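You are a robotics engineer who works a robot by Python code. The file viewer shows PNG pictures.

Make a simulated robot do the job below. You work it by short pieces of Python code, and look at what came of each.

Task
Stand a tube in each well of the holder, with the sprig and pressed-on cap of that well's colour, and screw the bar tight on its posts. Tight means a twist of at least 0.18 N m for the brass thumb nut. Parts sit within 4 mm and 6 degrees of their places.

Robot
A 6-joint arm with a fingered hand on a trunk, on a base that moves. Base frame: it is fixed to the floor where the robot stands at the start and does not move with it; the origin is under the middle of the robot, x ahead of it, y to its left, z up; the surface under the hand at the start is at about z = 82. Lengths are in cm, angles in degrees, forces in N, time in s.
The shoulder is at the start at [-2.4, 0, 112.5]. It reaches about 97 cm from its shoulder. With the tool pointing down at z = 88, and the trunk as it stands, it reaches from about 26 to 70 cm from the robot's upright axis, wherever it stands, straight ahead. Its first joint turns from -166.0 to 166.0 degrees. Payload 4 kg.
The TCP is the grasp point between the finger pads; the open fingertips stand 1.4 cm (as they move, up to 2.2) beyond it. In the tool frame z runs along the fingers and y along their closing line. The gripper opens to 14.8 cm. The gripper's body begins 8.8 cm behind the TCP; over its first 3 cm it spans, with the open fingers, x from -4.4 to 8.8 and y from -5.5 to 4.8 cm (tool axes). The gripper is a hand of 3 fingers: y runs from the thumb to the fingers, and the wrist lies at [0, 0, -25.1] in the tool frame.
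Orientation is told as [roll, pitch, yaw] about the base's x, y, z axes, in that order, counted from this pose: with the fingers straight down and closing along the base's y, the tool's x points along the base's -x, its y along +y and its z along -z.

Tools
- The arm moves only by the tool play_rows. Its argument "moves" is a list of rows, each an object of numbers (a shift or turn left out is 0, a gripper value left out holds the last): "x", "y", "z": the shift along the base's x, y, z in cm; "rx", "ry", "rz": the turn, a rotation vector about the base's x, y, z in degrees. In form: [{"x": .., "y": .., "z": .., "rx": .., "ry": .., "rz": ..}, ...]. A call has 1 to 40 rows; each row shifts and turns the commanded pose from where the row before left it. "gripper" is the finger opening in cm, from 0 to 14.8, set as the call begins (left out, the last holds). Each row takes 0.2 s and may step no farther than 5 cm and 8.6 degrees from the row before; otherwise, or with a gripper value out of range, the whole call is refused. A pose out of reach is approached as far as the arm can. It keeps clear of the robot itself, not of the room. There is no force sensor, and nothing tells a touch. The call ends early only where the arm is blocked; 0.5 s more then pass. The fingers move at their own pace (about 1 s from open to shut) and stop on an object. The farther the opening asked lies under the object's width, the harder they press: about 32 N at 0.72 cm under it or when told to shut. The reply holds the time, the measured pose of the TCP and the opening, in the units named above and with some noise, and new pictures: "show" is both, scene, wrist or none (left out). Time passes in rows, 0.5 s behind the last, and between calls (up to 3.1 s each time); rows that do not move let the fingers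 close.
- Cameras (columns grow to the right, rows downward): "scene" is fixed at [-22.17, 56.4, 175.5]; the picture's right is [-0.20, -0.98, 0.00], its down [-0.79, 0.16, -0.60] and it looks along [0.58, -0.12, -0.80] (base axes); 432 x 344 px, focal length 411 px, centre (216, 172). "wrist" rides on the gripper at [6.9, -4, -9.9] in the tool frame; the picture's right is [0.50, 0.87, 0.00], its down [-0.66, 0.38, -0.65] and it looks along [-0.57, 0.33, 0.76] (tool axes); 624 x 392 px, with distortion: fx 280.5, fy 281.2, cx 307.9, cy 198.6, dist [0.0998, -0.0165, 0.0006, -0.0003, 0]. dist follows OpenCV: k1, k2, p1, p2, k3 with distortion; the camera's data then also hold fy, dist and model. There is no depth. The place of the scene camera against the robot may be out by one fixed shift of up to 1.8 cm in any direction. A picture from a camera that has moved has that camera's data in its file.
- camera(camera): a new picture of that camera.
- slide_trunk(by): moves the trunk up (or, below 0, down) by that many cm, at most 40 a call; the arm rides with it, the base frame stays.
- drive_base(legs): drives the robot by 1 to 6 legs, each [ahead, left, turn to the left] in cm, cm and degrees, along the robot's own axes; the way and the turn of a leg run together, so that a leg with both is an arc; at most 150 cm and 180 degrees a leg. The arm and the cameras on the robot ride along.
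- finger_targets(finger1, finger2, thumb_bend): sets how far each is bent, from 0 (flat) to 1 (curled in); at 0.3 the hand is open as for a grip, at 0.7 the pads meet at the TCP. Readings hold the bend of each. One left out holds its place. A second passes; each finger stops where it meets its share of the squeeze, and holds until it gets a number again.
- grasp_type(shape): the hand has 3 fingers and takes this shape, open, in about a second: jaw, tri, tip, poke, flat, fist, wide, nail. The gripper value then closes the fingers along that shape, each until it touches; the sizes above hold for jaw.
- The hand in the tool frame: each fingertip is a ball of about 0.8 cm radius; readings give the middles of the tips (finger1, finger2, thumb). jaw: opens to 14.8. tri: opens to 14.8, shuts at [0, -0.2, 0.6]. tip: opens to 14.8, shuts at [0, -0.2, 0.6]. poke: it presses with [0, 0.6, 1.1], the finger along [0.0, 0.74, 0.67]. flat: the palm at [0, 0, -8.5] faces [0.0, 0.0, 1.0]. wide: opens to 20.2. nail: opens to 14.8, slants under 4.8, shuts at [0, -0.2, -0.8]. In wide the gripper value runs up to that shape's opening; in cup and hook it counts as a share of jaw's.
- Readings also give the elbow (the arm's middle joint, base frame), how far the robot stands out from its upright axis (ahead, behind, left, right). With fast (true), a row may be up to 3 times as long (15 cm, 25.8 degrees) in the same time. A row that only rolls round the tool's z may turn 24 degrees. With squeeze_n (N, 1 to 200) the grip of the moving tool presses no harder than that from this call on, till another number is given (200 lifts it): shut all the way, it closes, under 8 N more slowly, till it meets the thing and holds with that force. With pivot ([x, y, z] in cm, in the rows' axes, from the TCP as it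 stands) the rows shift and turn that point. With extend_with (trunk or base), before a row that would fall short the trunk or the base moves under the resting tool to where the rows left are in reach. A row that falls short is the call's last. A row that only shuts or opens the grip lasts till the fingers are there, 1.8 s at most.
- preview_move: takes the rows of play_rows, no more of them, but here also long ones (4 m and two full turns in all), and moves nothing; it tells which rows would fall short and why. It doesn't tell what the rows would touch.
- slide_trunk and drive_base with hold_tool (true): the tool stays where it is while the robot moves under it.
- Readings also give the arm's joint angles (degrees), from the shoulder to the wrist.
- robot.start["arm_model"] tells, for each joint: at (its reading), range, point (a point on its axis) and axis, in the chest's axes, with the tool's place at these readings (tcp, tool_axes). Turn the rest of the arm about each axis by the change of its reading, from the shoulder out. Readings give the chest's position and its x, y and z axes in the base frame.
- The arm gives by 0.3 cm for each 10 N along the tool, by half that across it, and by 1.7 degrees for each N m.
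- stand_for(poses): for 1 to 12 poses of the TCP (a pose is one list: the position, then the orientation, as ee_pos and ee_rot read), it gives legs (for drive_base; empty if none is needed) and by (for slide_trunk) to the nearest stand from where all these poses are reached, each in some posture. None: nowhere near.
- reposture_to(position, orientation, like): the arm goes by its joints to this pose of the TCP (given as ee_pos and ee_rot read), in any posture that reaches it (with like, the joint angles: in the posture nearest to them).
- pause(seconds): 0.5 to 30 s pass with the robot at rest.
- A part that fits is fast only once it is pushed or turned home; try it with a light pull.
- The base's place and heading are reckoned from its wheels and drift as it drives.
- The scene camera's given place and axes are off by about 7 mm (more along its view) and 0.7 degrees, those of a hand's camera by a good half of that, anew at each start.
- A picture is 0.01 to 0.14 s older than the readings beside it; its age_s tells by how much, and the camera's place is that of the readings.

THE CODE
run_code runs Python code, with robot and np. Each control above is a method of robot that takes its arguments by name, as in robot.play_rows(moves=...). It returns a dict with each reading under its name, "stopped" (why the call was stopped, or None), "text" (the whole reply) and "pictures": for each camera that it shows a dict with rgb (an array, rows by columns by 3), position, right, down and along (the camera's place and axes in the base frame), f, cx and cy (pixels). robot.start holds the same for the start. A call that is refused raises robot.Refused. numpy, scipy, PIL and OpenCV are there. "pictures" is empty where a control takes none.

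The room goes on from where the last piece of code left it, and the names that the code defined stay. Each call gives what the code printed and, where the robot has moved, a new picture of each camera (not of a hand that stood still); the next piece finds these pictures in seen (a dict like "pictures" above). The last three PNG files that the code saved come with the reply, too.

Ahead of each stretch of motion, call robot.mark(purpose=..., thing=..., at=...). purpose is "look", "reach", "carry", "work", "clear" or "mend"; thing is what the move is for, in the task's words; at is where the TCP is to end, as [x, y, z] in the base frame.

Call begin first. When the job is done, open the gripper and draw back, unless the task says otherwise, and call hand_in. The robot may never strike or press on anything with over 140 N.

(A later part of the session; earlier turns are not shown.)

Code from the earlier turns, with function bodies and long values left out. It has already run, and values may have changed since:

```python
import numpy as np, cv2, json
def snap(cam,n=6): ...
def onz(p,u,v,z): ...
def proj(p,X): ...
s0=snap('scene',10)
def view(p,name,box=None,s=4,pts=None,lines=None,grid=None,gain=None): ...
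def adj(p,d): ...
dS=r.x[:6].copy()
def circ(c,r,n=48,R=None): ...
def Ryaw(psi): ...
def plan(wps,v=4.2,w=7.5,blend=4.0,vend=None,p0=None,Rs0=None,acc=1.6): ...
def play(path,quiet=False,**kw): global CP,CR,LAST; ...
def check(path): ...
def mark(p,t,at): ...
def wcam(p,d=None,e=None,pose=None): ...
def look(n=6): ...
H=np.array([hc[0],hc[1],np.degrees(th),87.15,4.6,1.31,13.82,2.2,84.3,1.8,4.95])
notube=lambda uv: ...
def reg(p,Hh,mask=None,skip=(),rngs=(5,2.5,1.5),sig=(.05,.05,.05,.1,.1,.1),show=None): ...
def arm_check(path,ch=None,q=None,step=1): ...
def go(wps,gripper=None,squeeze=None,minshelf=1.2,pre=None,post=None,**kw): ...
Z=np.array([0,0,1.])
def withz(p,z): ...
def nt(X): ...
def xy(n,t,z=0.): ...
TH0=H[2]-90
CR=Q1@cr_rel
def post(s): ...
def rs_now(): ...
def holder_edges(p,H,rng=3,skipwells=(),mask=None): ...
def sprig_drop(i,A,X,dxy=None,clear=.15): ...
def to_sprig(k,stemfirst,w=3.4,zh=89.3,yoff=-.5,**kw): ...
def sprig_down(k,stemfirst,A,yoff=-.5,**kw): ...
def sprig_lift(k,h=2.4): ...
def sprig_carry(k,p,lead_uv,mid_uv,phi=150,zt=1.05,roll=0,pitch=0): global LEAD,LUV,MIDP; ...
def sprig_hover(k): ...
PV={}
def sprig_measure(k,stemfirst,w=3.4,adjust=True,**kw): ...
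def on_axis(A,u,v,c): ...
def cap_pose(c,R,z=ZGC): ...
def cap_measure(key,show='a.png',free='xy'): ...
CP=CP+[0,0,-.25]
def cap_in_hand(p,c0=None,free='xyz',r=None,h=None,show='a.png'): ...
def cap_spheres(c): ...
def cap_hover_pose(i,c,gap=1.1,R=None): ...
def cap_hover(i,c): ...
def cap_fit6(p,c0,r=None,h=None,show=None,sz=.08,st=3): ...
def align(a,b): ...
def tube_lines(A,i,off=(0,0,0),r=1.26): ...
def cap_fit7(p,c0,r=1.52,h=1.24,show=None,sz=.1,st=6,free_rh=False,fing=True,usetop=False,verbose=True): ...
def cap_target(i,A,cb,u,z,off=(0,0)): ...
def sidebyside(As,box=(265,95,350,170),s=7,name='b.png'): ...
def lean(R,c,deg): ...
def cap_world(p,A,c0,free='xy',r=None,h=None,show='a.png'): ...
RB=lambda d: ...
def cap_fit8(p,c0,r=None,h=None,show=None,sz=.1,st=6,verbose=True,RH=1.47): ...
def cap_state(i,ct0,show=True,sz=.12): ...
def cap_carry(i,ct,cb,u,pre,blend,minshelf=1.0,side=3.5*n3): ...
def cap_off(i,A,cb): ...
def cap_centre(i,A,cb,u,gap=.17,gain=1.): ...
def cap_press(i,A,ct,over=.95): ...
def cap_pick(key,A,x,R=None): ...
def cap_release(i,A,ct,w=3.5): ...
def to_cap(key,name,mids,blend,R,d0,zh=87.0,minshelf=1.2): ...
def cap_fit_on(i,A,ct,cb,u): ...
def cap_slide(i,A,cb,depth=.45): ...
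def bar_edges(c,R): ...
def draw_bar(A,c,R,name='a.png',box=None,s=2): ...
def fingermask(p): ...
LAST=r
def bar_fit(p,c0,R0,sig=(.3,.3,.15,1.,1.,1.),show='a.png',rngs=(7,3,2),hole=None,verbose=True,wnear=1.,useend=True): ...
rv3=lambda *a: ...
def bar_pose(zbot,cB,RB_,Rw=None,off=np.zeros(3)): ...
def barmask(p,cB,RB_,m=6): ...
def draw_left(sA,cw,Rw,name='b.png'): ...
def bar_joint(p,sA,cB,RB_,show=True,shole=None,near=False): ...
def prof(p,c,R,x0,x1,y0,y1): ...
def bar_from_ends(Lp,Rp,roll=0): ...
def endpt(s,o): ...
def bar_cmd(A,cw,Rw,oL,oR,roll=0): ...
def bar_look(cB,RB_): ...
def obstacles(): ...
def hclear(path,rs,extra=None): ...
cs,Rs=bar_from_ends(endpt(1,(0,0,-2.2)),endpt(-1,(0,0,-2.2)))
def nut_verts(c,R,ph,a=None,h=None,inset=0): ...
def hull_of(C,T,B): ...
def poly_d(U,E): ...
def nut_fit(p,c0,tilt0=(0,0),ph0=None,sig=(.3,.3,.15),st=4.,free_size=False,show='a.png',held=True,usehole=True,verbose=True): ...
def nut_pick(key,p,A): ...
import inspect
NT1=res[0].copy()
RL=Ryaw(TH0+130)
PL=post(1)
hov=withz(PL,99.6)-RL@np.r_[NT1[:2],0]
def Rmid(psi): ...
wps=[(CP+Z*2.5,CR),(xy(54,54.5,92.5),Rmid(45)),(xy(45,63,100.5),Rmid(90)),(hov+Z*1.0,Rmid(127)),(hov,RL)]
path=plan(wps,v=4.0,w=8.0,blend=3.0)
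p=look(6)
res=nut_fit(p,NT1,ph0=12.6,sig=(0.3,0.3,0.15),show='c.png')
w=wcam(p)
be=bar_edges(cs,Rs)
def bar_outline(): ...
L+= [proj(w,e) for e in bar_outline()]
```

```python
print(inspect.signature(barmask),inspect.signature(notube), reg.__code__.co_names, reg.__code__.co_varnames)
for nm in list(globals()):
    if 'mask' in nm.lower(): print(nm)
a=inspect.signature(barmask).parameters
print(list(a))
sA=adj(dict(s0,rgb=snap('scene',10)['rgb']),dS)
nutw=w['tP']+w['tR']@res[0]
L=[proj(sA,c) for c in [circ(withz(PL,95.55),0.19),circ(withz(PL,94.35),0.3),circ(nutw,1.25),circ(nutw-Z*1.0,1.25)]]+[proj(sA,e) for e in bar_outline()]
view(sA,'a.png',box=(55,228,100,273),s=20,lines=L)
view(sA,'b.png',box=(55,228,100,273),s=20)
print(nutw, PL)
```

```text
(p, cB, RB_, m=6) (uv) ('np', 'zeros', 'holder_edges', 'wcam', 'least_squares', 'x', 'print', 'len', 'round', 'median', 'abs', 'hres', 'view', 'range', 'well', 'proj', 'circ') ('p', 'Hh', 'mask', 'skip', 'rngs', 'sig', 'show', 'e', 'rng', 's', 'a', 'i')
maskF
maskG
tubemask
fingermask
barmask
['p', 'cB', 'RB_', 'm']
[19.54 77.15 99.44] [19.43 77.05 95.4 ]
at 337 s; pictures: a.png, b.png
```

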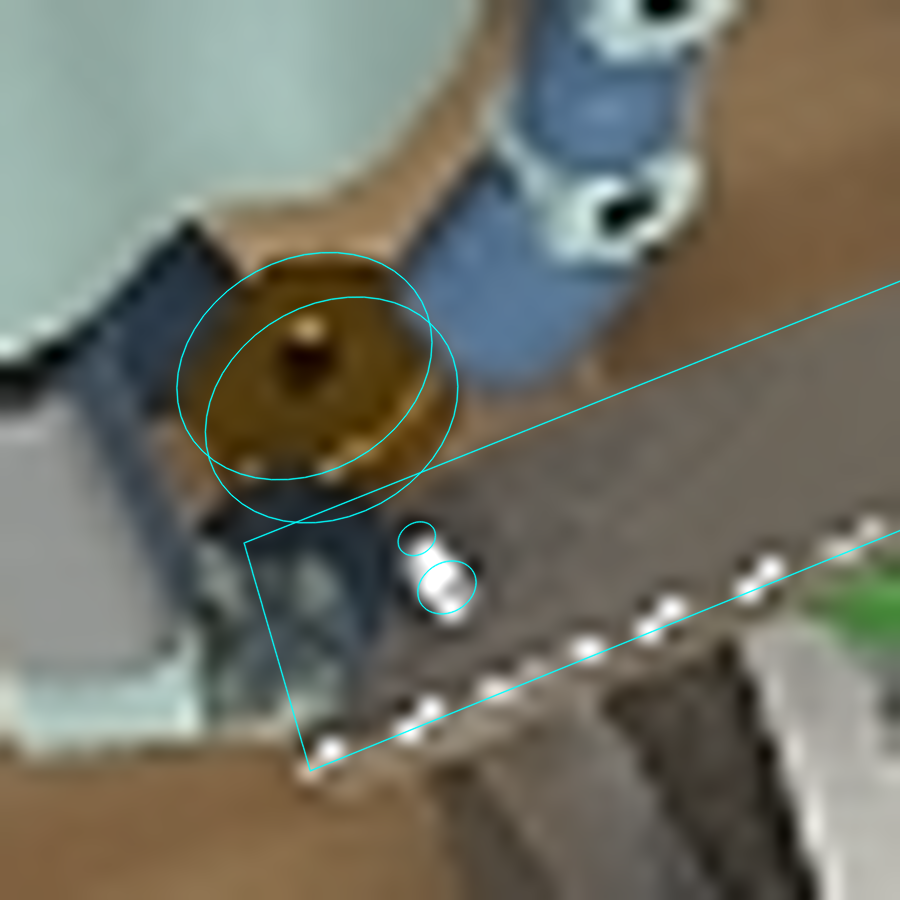

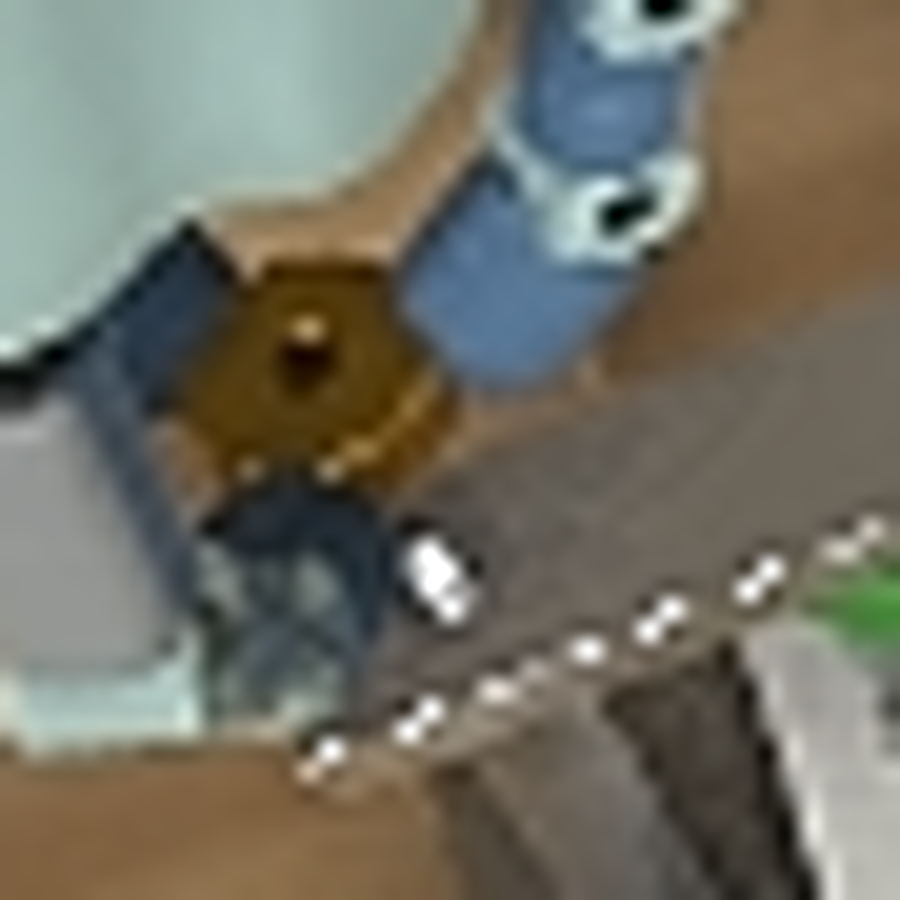

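```python
bm=barmask(w,cs,Rs)
print(type(bm), getattr(bm,'shape',None))
fm=fingermask(p); print(type(fm), getattr(fm,'shape',None))
try:
    e=reg(p,H,bm,tuple(range(6)),sig=(0.15,0.15,0.15,0.1,0.1,0.1),show='c.png'); print(e)
except Exception as ex: 
    import traceback; traceback.print_exc()
```

```text
<class 'function'> None
<class 'numpy.ndarray'> (392, 624)
reg [ 0.05  0.02 -0.03  0.01 -0.    0.01] 27 res 0.13
{'position': array([ 27.11,  76.18, 109.5 ]), 'right': array([-0.11, -0.99,  0.  ]), 'down': array([-0.76,  0.08,  0.65]), 'along': array([-0.64,  0.07, -0.76]), 'f': 280.5, 'cx': 307.9, 'cy': 198.6, 'fy': 281.2, 'dist': array([ 0.1 , -0.02,  0.  , -0.  ,  0.  ]), 'model': 'radial', 'age_s': 0.022, 'rgb': array([[[ 90,  65,  30],
        [ 89,  63,  30],
        [ 88,  61,  29],
        ...,
        [146, 138, 125],
        [146, 138, 126],
        [146, 138, 125]],

       [[ 93,  67,  32],
        [ 90,  63,  30],
        [ 88,  61,  29],
        ...,
        [147, 139, 126],
        [148, 139, 126],
        [147, 139, 126]],

       [[ 94,  67,  33],
        [ 91,  64,  31],
        [ 87,  61,  29],
        ...,
        [149, 141, 128],
        [149, 141, 128],
        [149, 141, 128]],

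       ...,

       [[122,  96,  63],
        [122,  96,  63],
        [124,  97,  64],
        ...,
        [171, 160, 141],
        [178, 168, 151],
        [182, 173, 157]],

       [[121,  95,  62],
        [122,  96,  63],
        [123,  96,  64],
        ...,
        [166, 155, 134],
        [171, 160, 141],
        [181, 171, 153]],

       [[122,  95,  63],
        [123,  97,  64],
        [123,  96,  64],
        ...,
        [166, 154, 132],
        [167, 155, 135],
        [174, 163, 144]]], shape=(392, 624, 3), dtype=uint8), 'last': {'stopped': None, 'text': 'taken', 'taken': ''}, 'src': {'cmd': (array([19.4 , 77.16, 99.6 ]), array([[ 0.81, -0.59,  0.  ],
       [-0.59, -0.81, -0.  ],
       [ 0.  ,  0.  , -1.  ]])), 'ee': (array([19.43, 77.24, 99.33]), array([[ 0.81, -0.59,  0.  ],
       [-0.59, -0.81,  0.  ],
       [ 0.  , -0.  , -1.  ]])), 'cam': (array([19.52, 77.33, 99.54]), array([[ 0.81, -0.58,  0.  ],
       [-0.58, -0.81,  0.  ],
       [ 0.  , -0.  , -1.  ]]))}, 'read': {'stopped': None, 'text': "time_s: 336.6\nee_pos: [19.43, 77.24, 99.33]\nee_rot: [-0.1, 0.0, 144.1]\ngripper_width: 2.1\nshape: jaw\nbend: [0.65, 0.66, 0.64]\nfingertips: [[1.58, 0.84, 0.67], [-1.38, 0.77, 0.49], [-0.09, -1.71, 0.46]]\njoint angles: [-58.7, 17.9, 0.0, 90.4, -10.2, 66.2, -154.9]\nelbow: [12.51, 44.67, 134.61]\njoints allow a turn about the tool's z of: [320.0, -10.0]\ntrunk travel left (down, up): [-17.5, 14.2]\nrobot x, y, heading: [6.35, 29.12, 16.9]\nstands out: [36.6, 31.3, 47.4, 26.0]\nchest position: [-0.34, 27.4, 103.15]\nchest axes: [[0.9401, 0.2848, -0.1875], [-0.2899, 0.957, 0.0], [0.1794, 0.0544, 0.9823]]", 'time_s': 336.6, 'ee_pos': [19.43, 77.24, 99.33], 'ee_rot': [-0.1, 0.0, 144.1], 'gripper_width': 2.1, 'shape': 'jaw', 'bend': [0.65, 0.66, 0.64], 'fingertips':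 [[1.58, 0.84, 0.67], [-1.38, 0.77, 0.49], [-0.09, -1.71, 0.46]], 'joint angles': [-58.7, 17.9, 0.0, 90.4, -10.2, 66.2, -154.9], 'elbow': [12.51, 44.67, 134.61], "joints allow a turn about the tool's z of": [320.0, -10.0], 'trunk travel left (down, up)': [-17.5, 14.2], 'robot x, y, heading': [6.35, 29.12, 16.9], 'stands out': [36.6, 31.3, 47.4, 26.0], 'chest position': [-0.34, 27.4, 103.15], 'chest axes': [[0.9401, 0.2848, -0.1875], [-0.2899, 0.957, 0.0], [0.1794, 0.0544, 0.9823]]}, 'tp': (array([19.47, 77.27, 99.45]), array([[ 0.81, -0.59,  0.  ],
       [-0.59, -0.81,  0.  ],
       [ 0.  , -0.  , -1.  ]])), 'tP': array([19.52, 77.3 , 99.42]), 'tR': array([[ 0.81, -0.59,  0.  ],
       [-0.59, -0.81,  0.  ],
       [ 0.  , -0.  , -1.  ]])}
at 337 s; pictures: c.png
```

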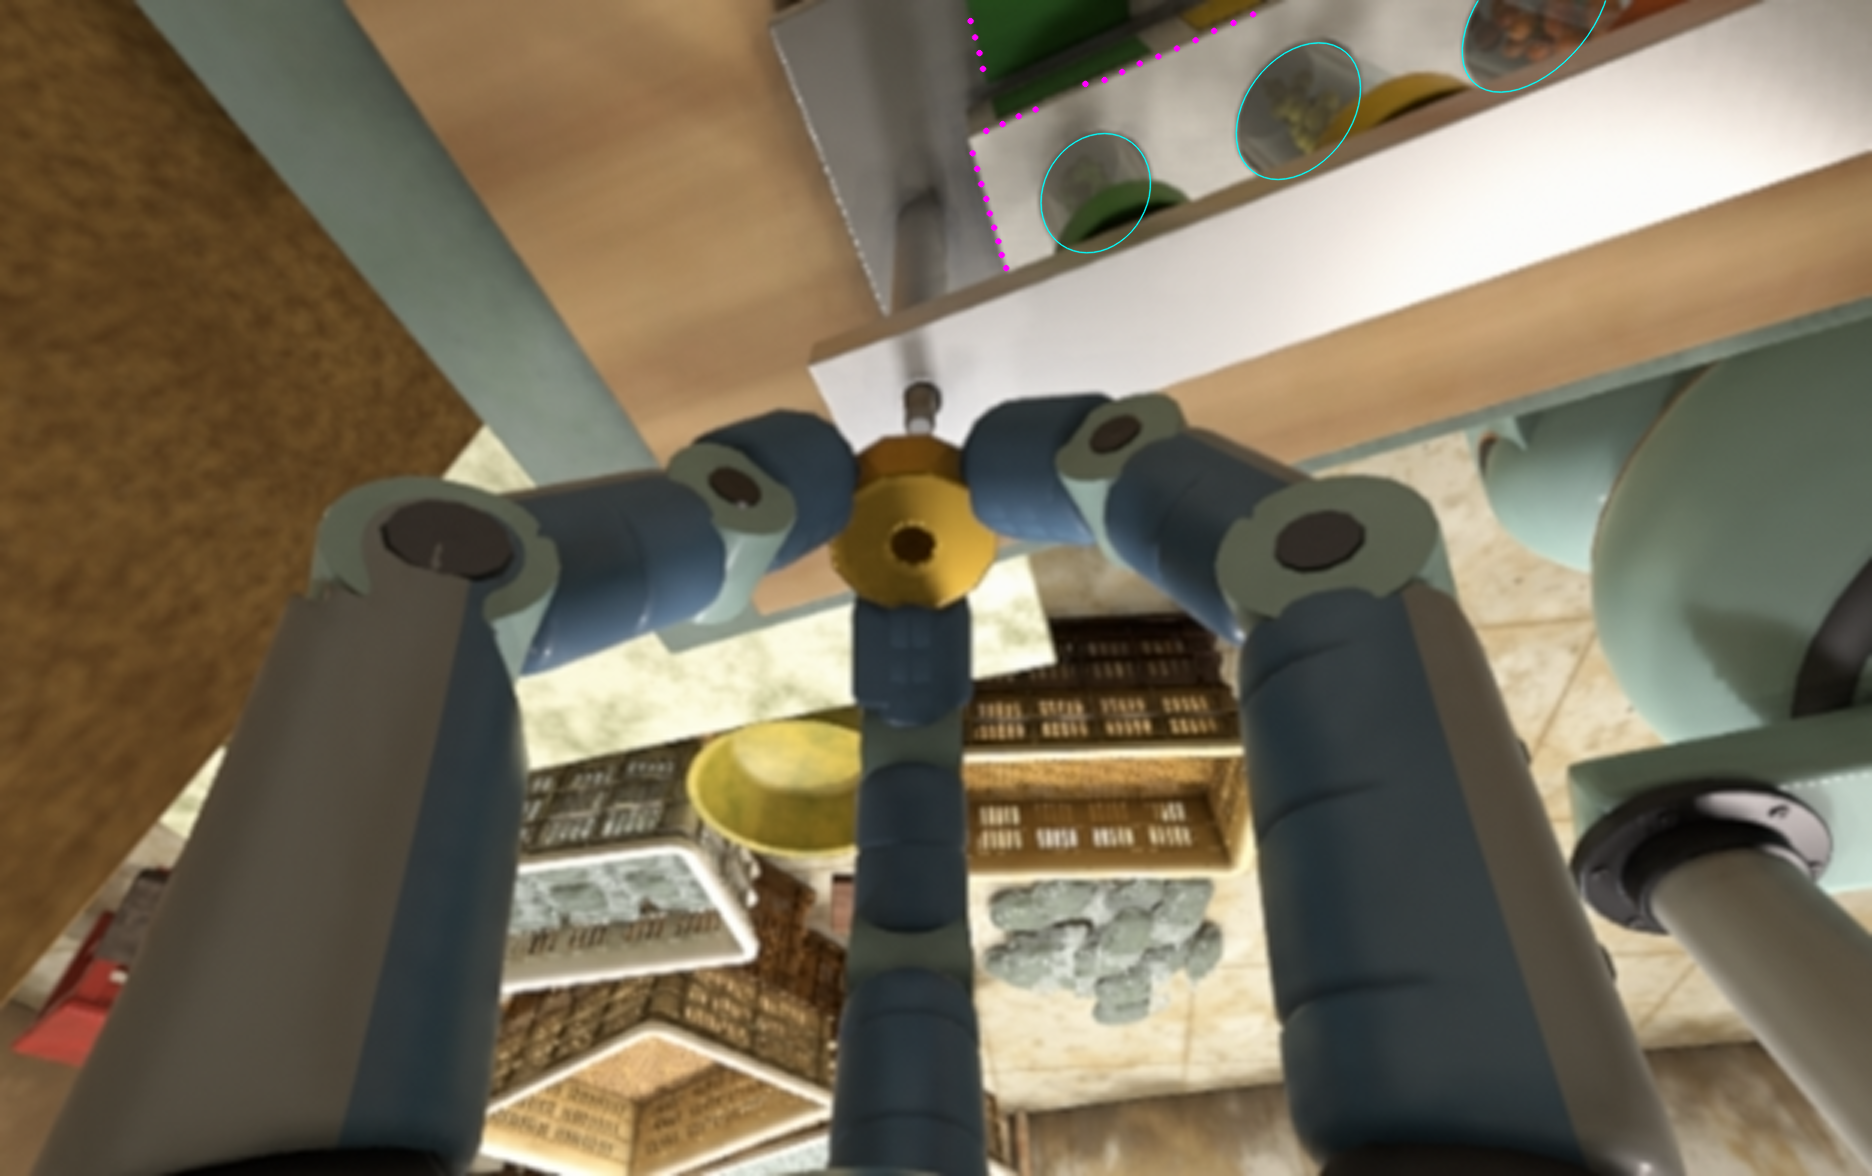

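```python
tipuv=(260+372/8-0.5,90+420/8-0.5)
print(proj(w,withz(PL,95.55)[None])[0], (260+375/8,90+408/8))
off=proj(w,withz(PL,95.55)[None])[0]-np.array((260+375/8,90+408/8))
tipuv=np.array((260+372/8,90+420/8))+off
S1=onz(e,tipuv[0],tipuv[1],95.55); print('stud',S1,PL)
NT1=np.array([0.1,0.065,0.1])
nw=e['tP']+e['tR']@NT1; print('nut',nw, 'axis',e['tR'][:,2])
STUD={1:withz(0.6*S1+0.4*PL,95.55)}
d=STUD[1]-nw; print(d)
tgt=CP+np.r_[d[:2],97.15-nw[2]]
print(tgt)
go([(CP+np.r_[d[:2],-1.0],RL),(tgt,RL)],v=1.0,acc=0.5,blend=0.6)
def state(show='c.png',c0=None,ph0=None,sig=(0.15,0.15,0.15,0.1,0.1,0.1)):
    global p,w,e,res
    p=look(6); w=wcam(p)
    e=reg(p,H,barmask(w,cs,Rs),tuple(range(6)),sig=sig)
    res=nut_fit(p,NT1 if c0 is None else c0,ph0=res[3] if ph0 is None else ph0,sig=(0.3,0.3,0.1),show=show)
    print('tP',e['tP'],'nut(fit)',e['tP']+e['tR']@res[0],'nut(NT1)',e['tP']+e['tR']@NT1)
state()
view(e,'a.png',s=2,lines=[proj(e,x) for x in bar_outline()[:1]+bar_outline()[2:]])
```

```text
[306.45 140.52] (306.875, 141.0)
stud [19.4  77.11 95.55] [19.43 77.05 95.4 ]
nut [19.56 77.19 99.32] axis [ 0.  0. -1.]
[-0.15 -0.1  -3.77]
[19.25 77.05 97.43]
t 337.7 ee [19.3  77.06 97.24] [-0.1, 0.0, 144.1] err [ 0.05  0.01 -0.19] [ 0.08 -0.06  0.21] w 2.1 stop None
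reg [ 0.13  0.04  0.02  0.01 -0.01  0.02] 29 res 0.09
nut top [ 0.22  0.03 -0.12] tilt [0. 0.] phase 10.4 size [1.23 1.  ] [69, 8, 15] 0.18
tP [19.46 77.07 97.23] nut(fit) [19.61 76.92 97.35] nut(NT1) [19.5  76.96 97.13]
at 338 s; pictures: scene, wrist, c.png, a.png
```

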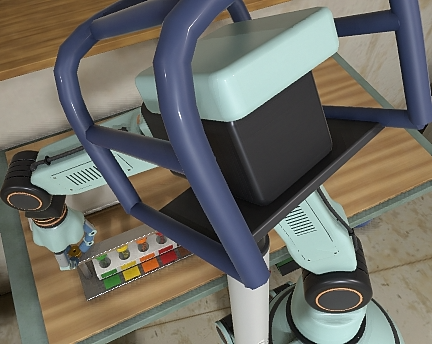

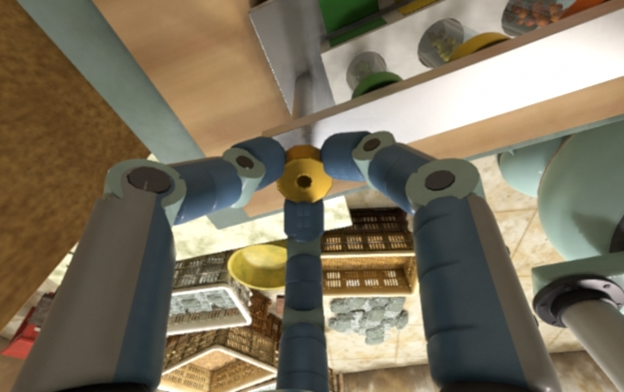

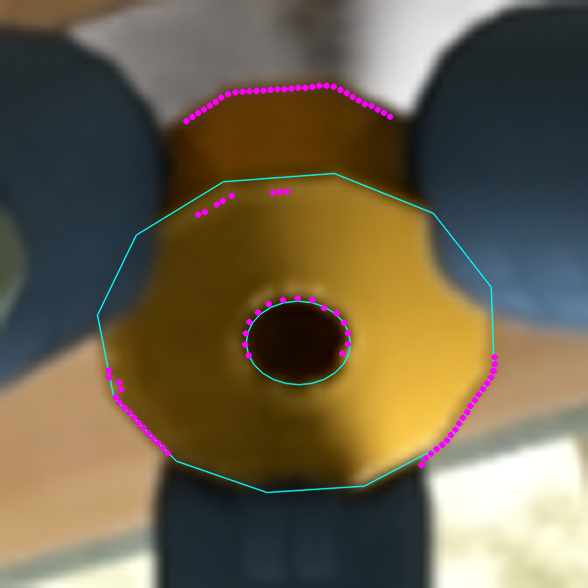

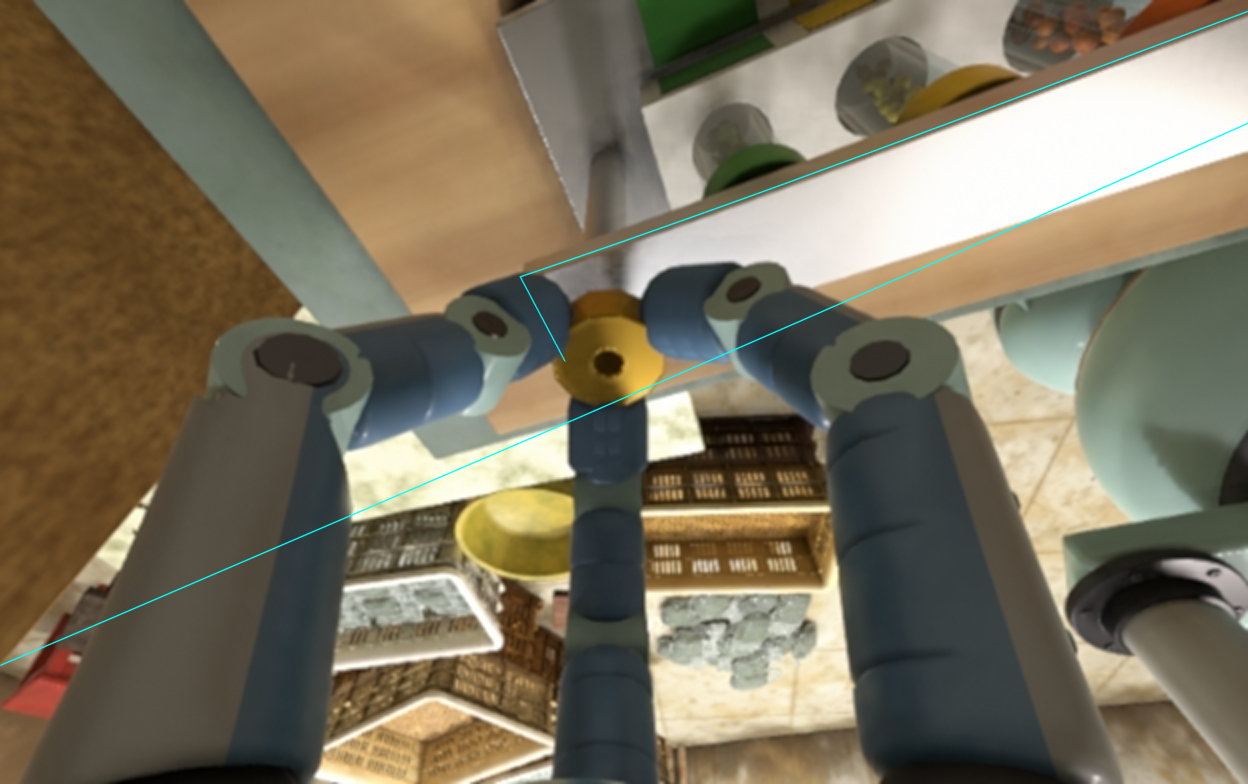

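```python
def scene_nut(nutw,s=1,name='b.png',box=(55,228,100,273)):
    sA=adj(dict(s0,rgb=snap('scene',12)['rgb']),dS)
    P=post(s)
    L=[proj(sA,c) for c in [circ(withz(P,95.55),0.19),circ(withz(P,94.35),0.3),circ(nutw,1.25),circ(nutw,0.32),circ(nutw-Z*1.0,1.25)]]+[proj(sA,x) for x in bar_outline()[:1]+bar_outline()[2:3]]
    view(sA,name,box=box,s=20,lines=L)
    return sA
sA=scene_nut(withz(STUD[1],97.13))
view(sA,'a.png',box=(55,228,100,273),s=20)
print(STUD)
```

```text
{1: array([19.41, 77.09, 95.55])}
at 338 s; pictures: b.png, a.png
```

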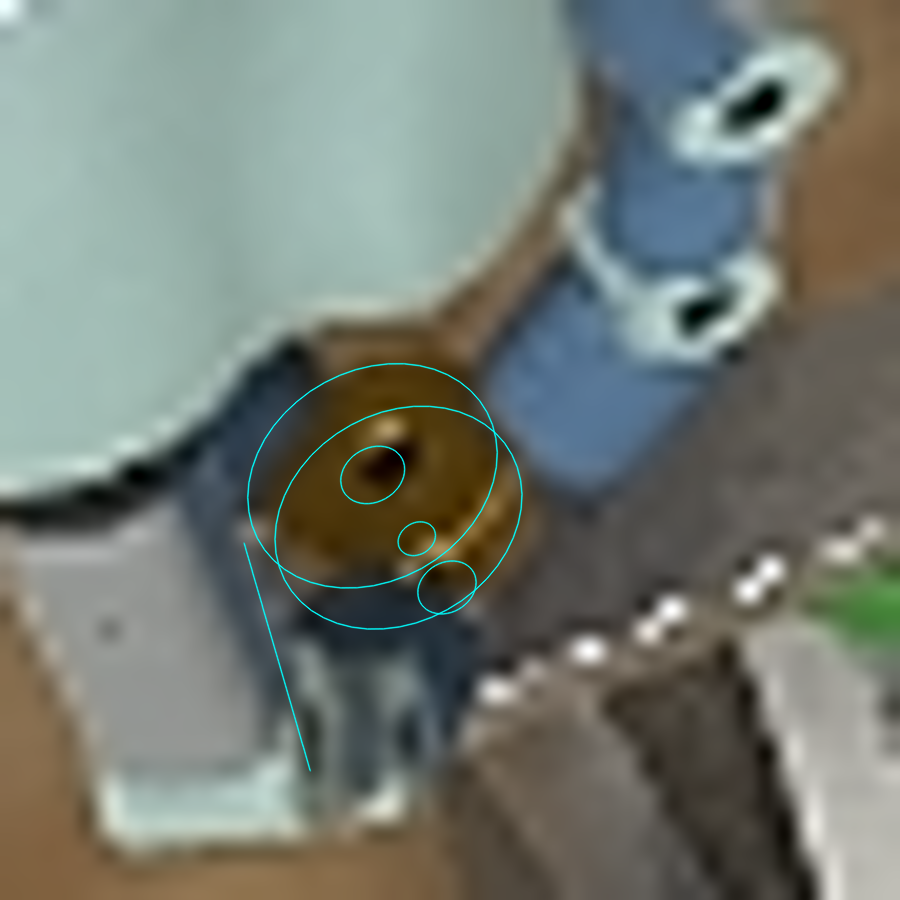

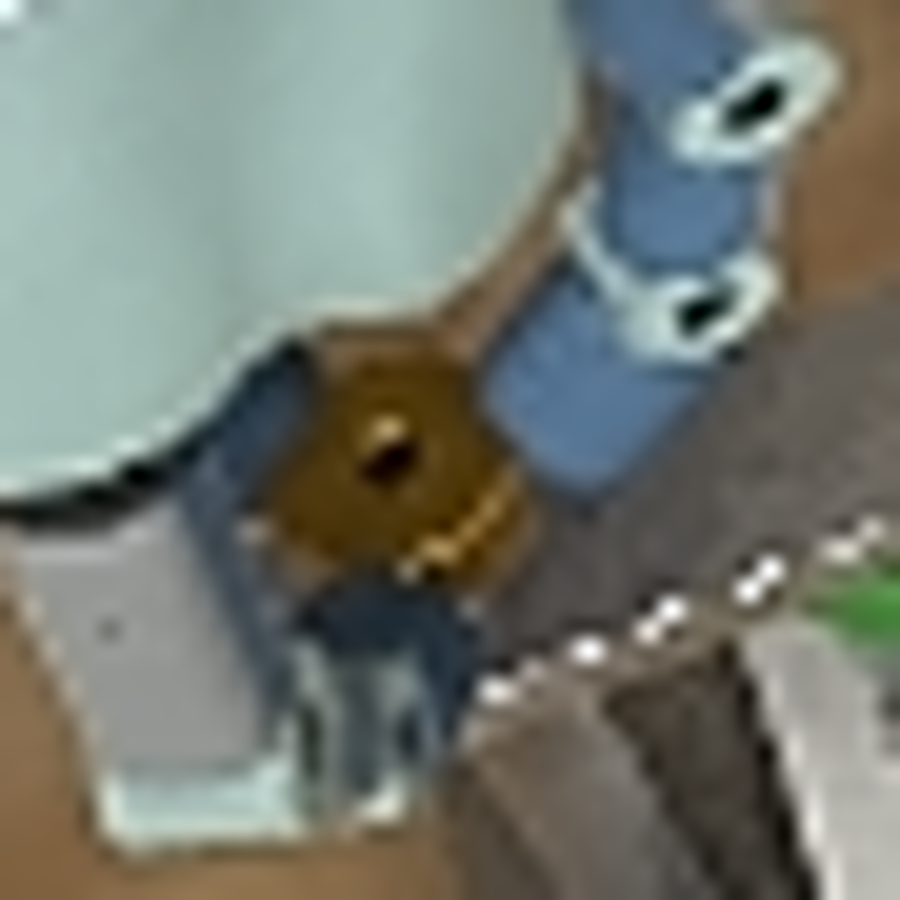

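```python
A0=CP+np.array([-0.08,0.14,-0.12])
play([(A0,RL),(A0-Z*0.2,RL),(A0-Z*0.42,RL),(A0-Z*0.62,RL)])
print(LAST['fingertips'])
state(ph0=10.4)
sA=scene_nut(withz(STUD[1],96.4))
view(e,'a.png',box=(240,110,370,240),s=7)
```

```text
t 338.9 ee [19.22 77.14 96.46] [-0.1, 0.0, 144.1] err [ 0.05 -0.05 -0.23] [ 0.08 -0.06  0.21] w 2.09 stop None
[[1.54, 0.76, 0.59], [-1.38, 0.77, 0.49], [-0.09, -1.71, 0.46]]
reg [ 0.14  0.05  0.02  0.01 -0.01  0.01] 33 res 0.06
nut top [ 0.25  0.04 -0.13] tilt [0. 0.] phase 10.0 size [1.23 1.  ] [69, 12, 14] 0.14
tP [19.39 77.23 96.57] nut(fit) [19.57 77.05 96.7 ] nut(NT1) [19.44 77.12 96.47]
at 339 s; pictures: scene, wrist, c.png, b.png, a.png
```

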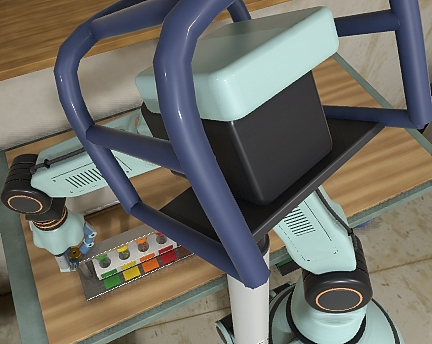

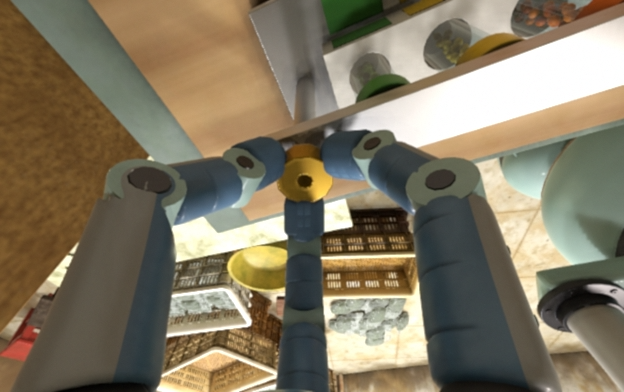

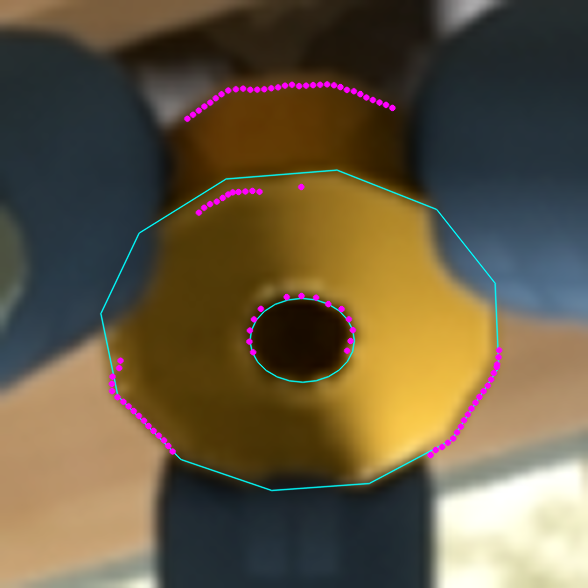

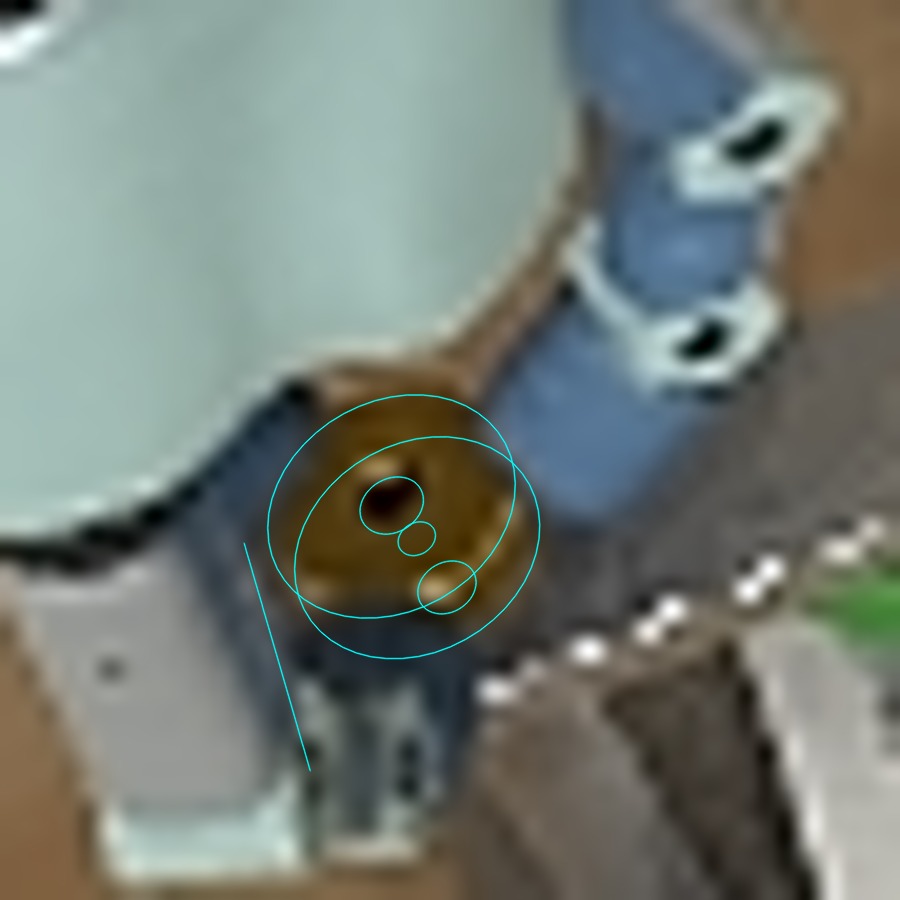

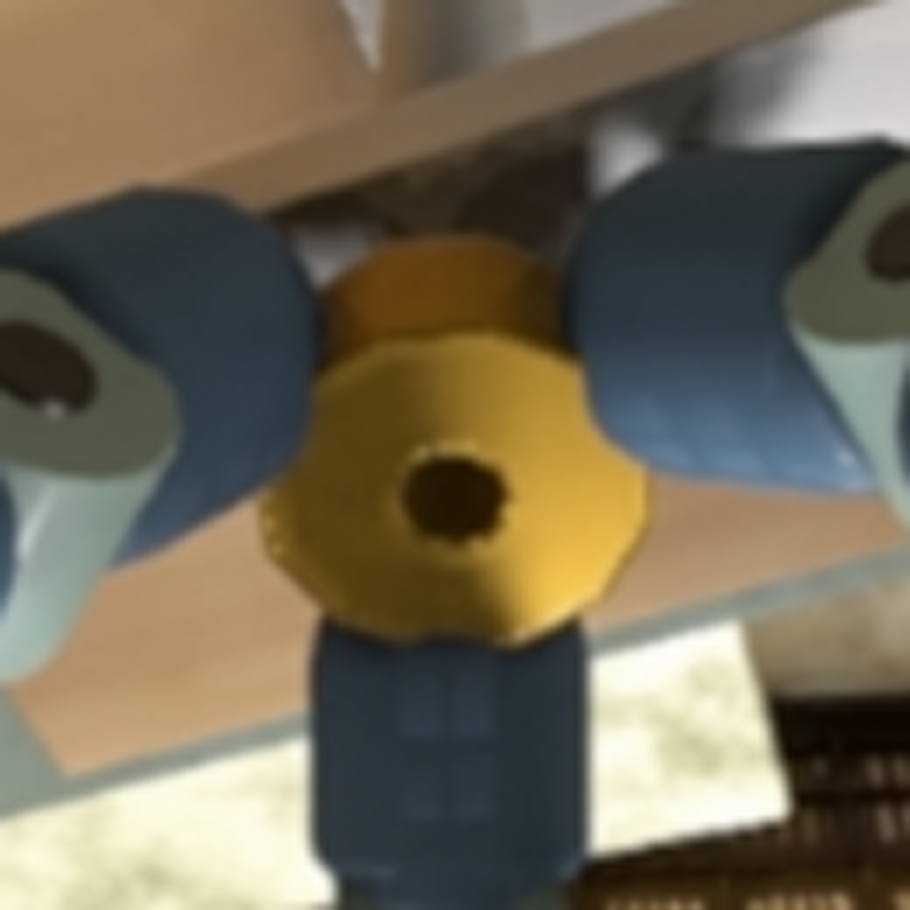

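```python
A0=CP.copy()
play([(A0-Z*0.18,RL),(A0-Z*0.36,RL)])
print(LAST['fingertips'])
pprev=p
state(ph0=10.4)
view(e,'a.png',box=(240,110,370,240),s=7)
```

```text
t 339.4 ee [19.24 77.2  96.33] [-0.4, 0.1, 144.1] err [0.07 0.01 0.  ] [ 0.26 -0.32  0.21] w 2.07 stop None
[[1.57, 0.79, 0.48], [-1.38, 0.77, 0.49], [-0.09, -1.71, 0.46]]
reg [ 0.13  0.04  0.02  0.01 -0.01  0.02] 31 res 0.07
nut top [ 0.25  0.01 -0.19] tilt [-0.  0.] phase 10.7 size [1.23 1.  ] [67, 6, 13] 0.14
tP [19.4  77.22 96.4 ] nut(fit) [19.59 77.06 96.58] nut(NT1) [19.44 77.11 96.3 ]
at 339 s; pictures: scene, wrist, c.png, a.png
```

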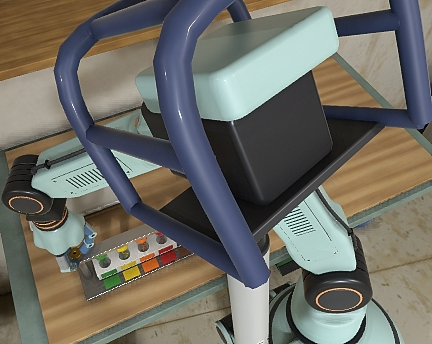

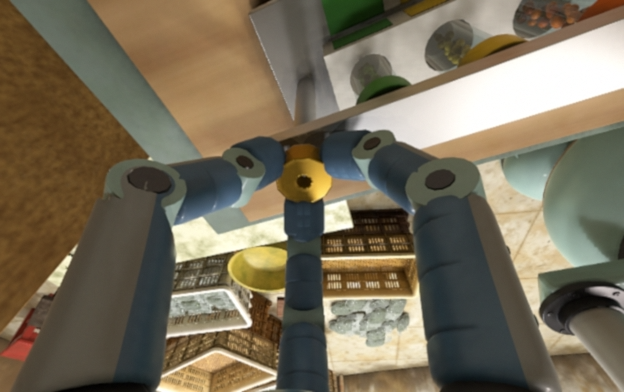

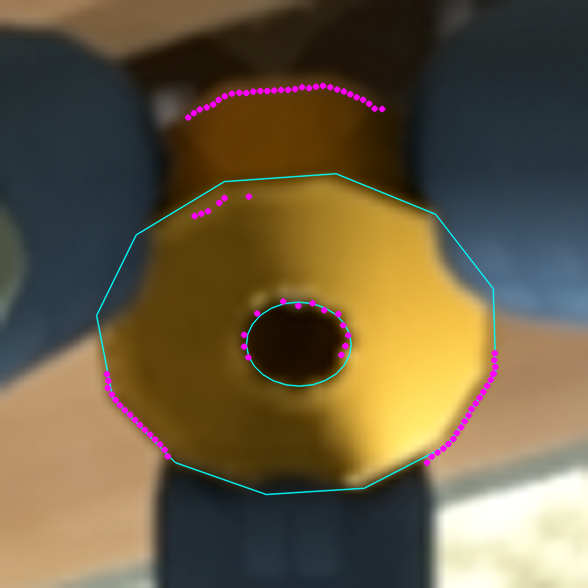

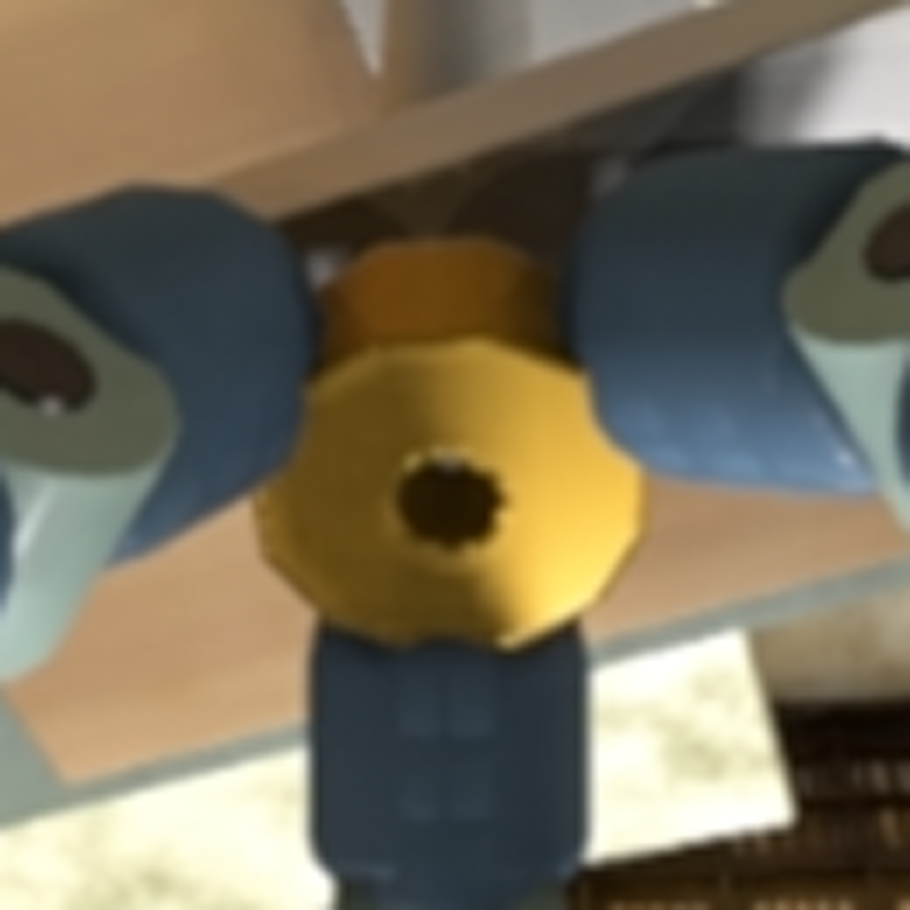

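```python
def roll_path(deg,dz,step=20.0,nxy=None):
    nxy=NT1 if nxy is None else nxy
    o=np.r_[nxy[:2],0]
    A=CP+CR@o
    n=int(np.ceil(abs(deg)/step))
    out=[]
    for i in range(1,n+1):
        f=i/n
        R=CR@rv3(0,0,deg*f)
        out.append((A-R@o+Z*dz*f,R))
    return out
print(rv3(0,0,90))
pth=roll_path(120,-0.05)
print(check(pth)); print(arm_check(pth))
mark('work','brass thumb nut (left post)',CP-Z*0.1)
PV['n1_0']=p
try:
    play(pth)
except robot.Refused as ex: print('refused',ex)
print(LAST['fingertips'],LAST['joint angles'])
state(ph0=10.4)
view(e,'a.png',box=(240,110,370,240),s=7)
```

```text
[[ 0. -1.  0.]
 [ 1.  0.  0.]
 [ 0.  0.  1.]]
every row is in reach
{'ok': True, 'shelf': np.float64(20.52512618464957), 'qmin': array([ -58.13,   19.46,    0.  ,   93.19,  -10.43,   61.71, -134.4 ]), 'qmax': array([-57.95,  19.6 ,   0.  ,  93.45, -10.42,  61.85, -34.56]), 'qend': array([-57.95,  19.46,   0.  ,  93.45, -10.42,  61.71, -34.56]), 'dq': np.float64(19.99440541334205)}
t 341.1 ee [19.43 77.02 96.26] [0.2, 0.1, 24.1] err [ 0.1  -0.04 -0.02] [0.14 0.17 0.21] w 2.12 stop None
[[1.46, 0.89, 0.52], [-1.44, 0.83, 0.46], [-0.03, -1.65, 0.56]] [-57.9, 19.4, 0.0, 93.4, -10.2, 61.8, -35.0]
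reg [ 0.04 -0.02 -0.06  0.02  0.   -0.03] 20 res 0.13
nut top [ 0.07  0.08 -0.01] tilt [-0. -0.] phase 12.5 size [1.23 1.  ] [60, 29, 15] 0.19
tP [19.52 77.05 96.28] nut(fit) [19.43 77.09 96.3 ] nut(NT1) [19.4  77.06 96.19]
at 341 s; pictures: scene, wrist, c.png, a.png
```

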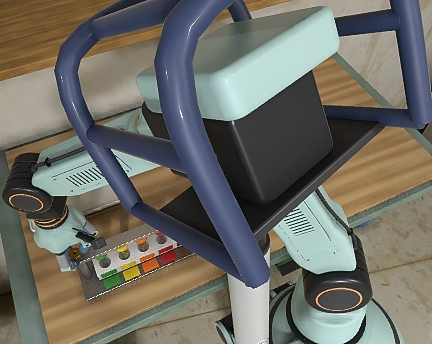

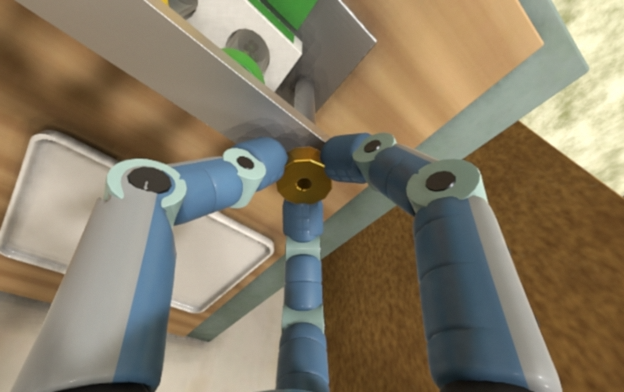

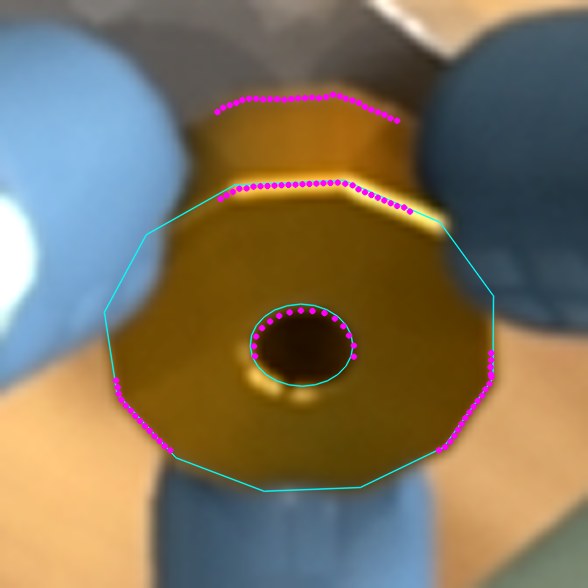

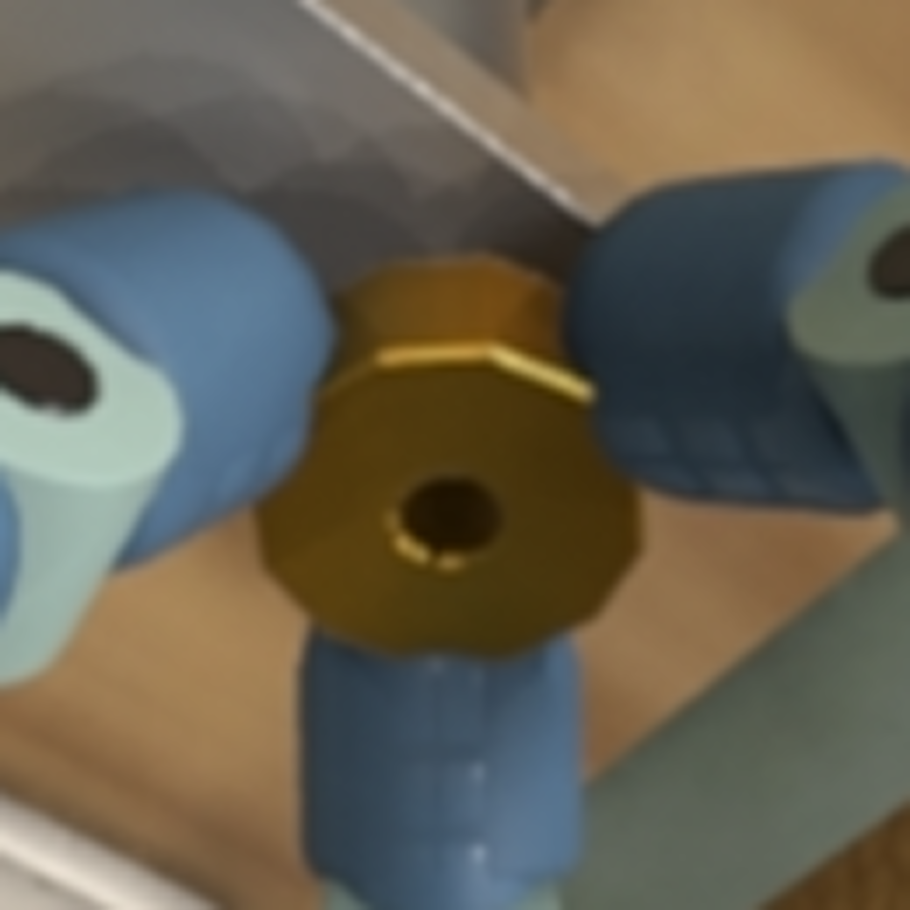

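```python
PV['n1_120']=p
pth=roll_path(198,-0.10,step=22,nxy=np.array([0.05,0.06]))
print(check(pth)); print(arm_check(pth)['qend'])
play(pth)
print(LAST['fingertips'],LAST['joint angles'])
state(ph0=12)
view(e,'a.png',box=(240,110,370,240),s=7)
```

```text
every row is in reach
[-58.11  19.66   0.    93.34 -10.45  61.65 163.62]
t 343.4 ee [19.22 77.16 96.38] [0.1, -0.1, -174.0] err [0.01 0.01 0.2 ] [-0.11  0.09  0.11] w 2.08 stop None
[[1.55, 0.95, 0.44], [-1.38, 0.89, 0.5], [-0.03, -1.65, 0.56]] [-58.2, 19.4, 0.0, 93.5, -10.4, 61.8, 163.6]
reg [-0.01  0.03 -0.17 -0.37  0.09 -0.01] 104 res 0.22
nut top [0.12 0.21 0.08] tilt [-0. -0.] phase 6.0 size [1.23 1.  ] [65, 0, 13] 0.29
tP [19.28 77.22 96.15] nut(fit) [19.42 77.03 96.06] nut(NT1) [19.39 77.17 96.05]
at 343 s; pictures: scene, wrist, c.png, a.png
```

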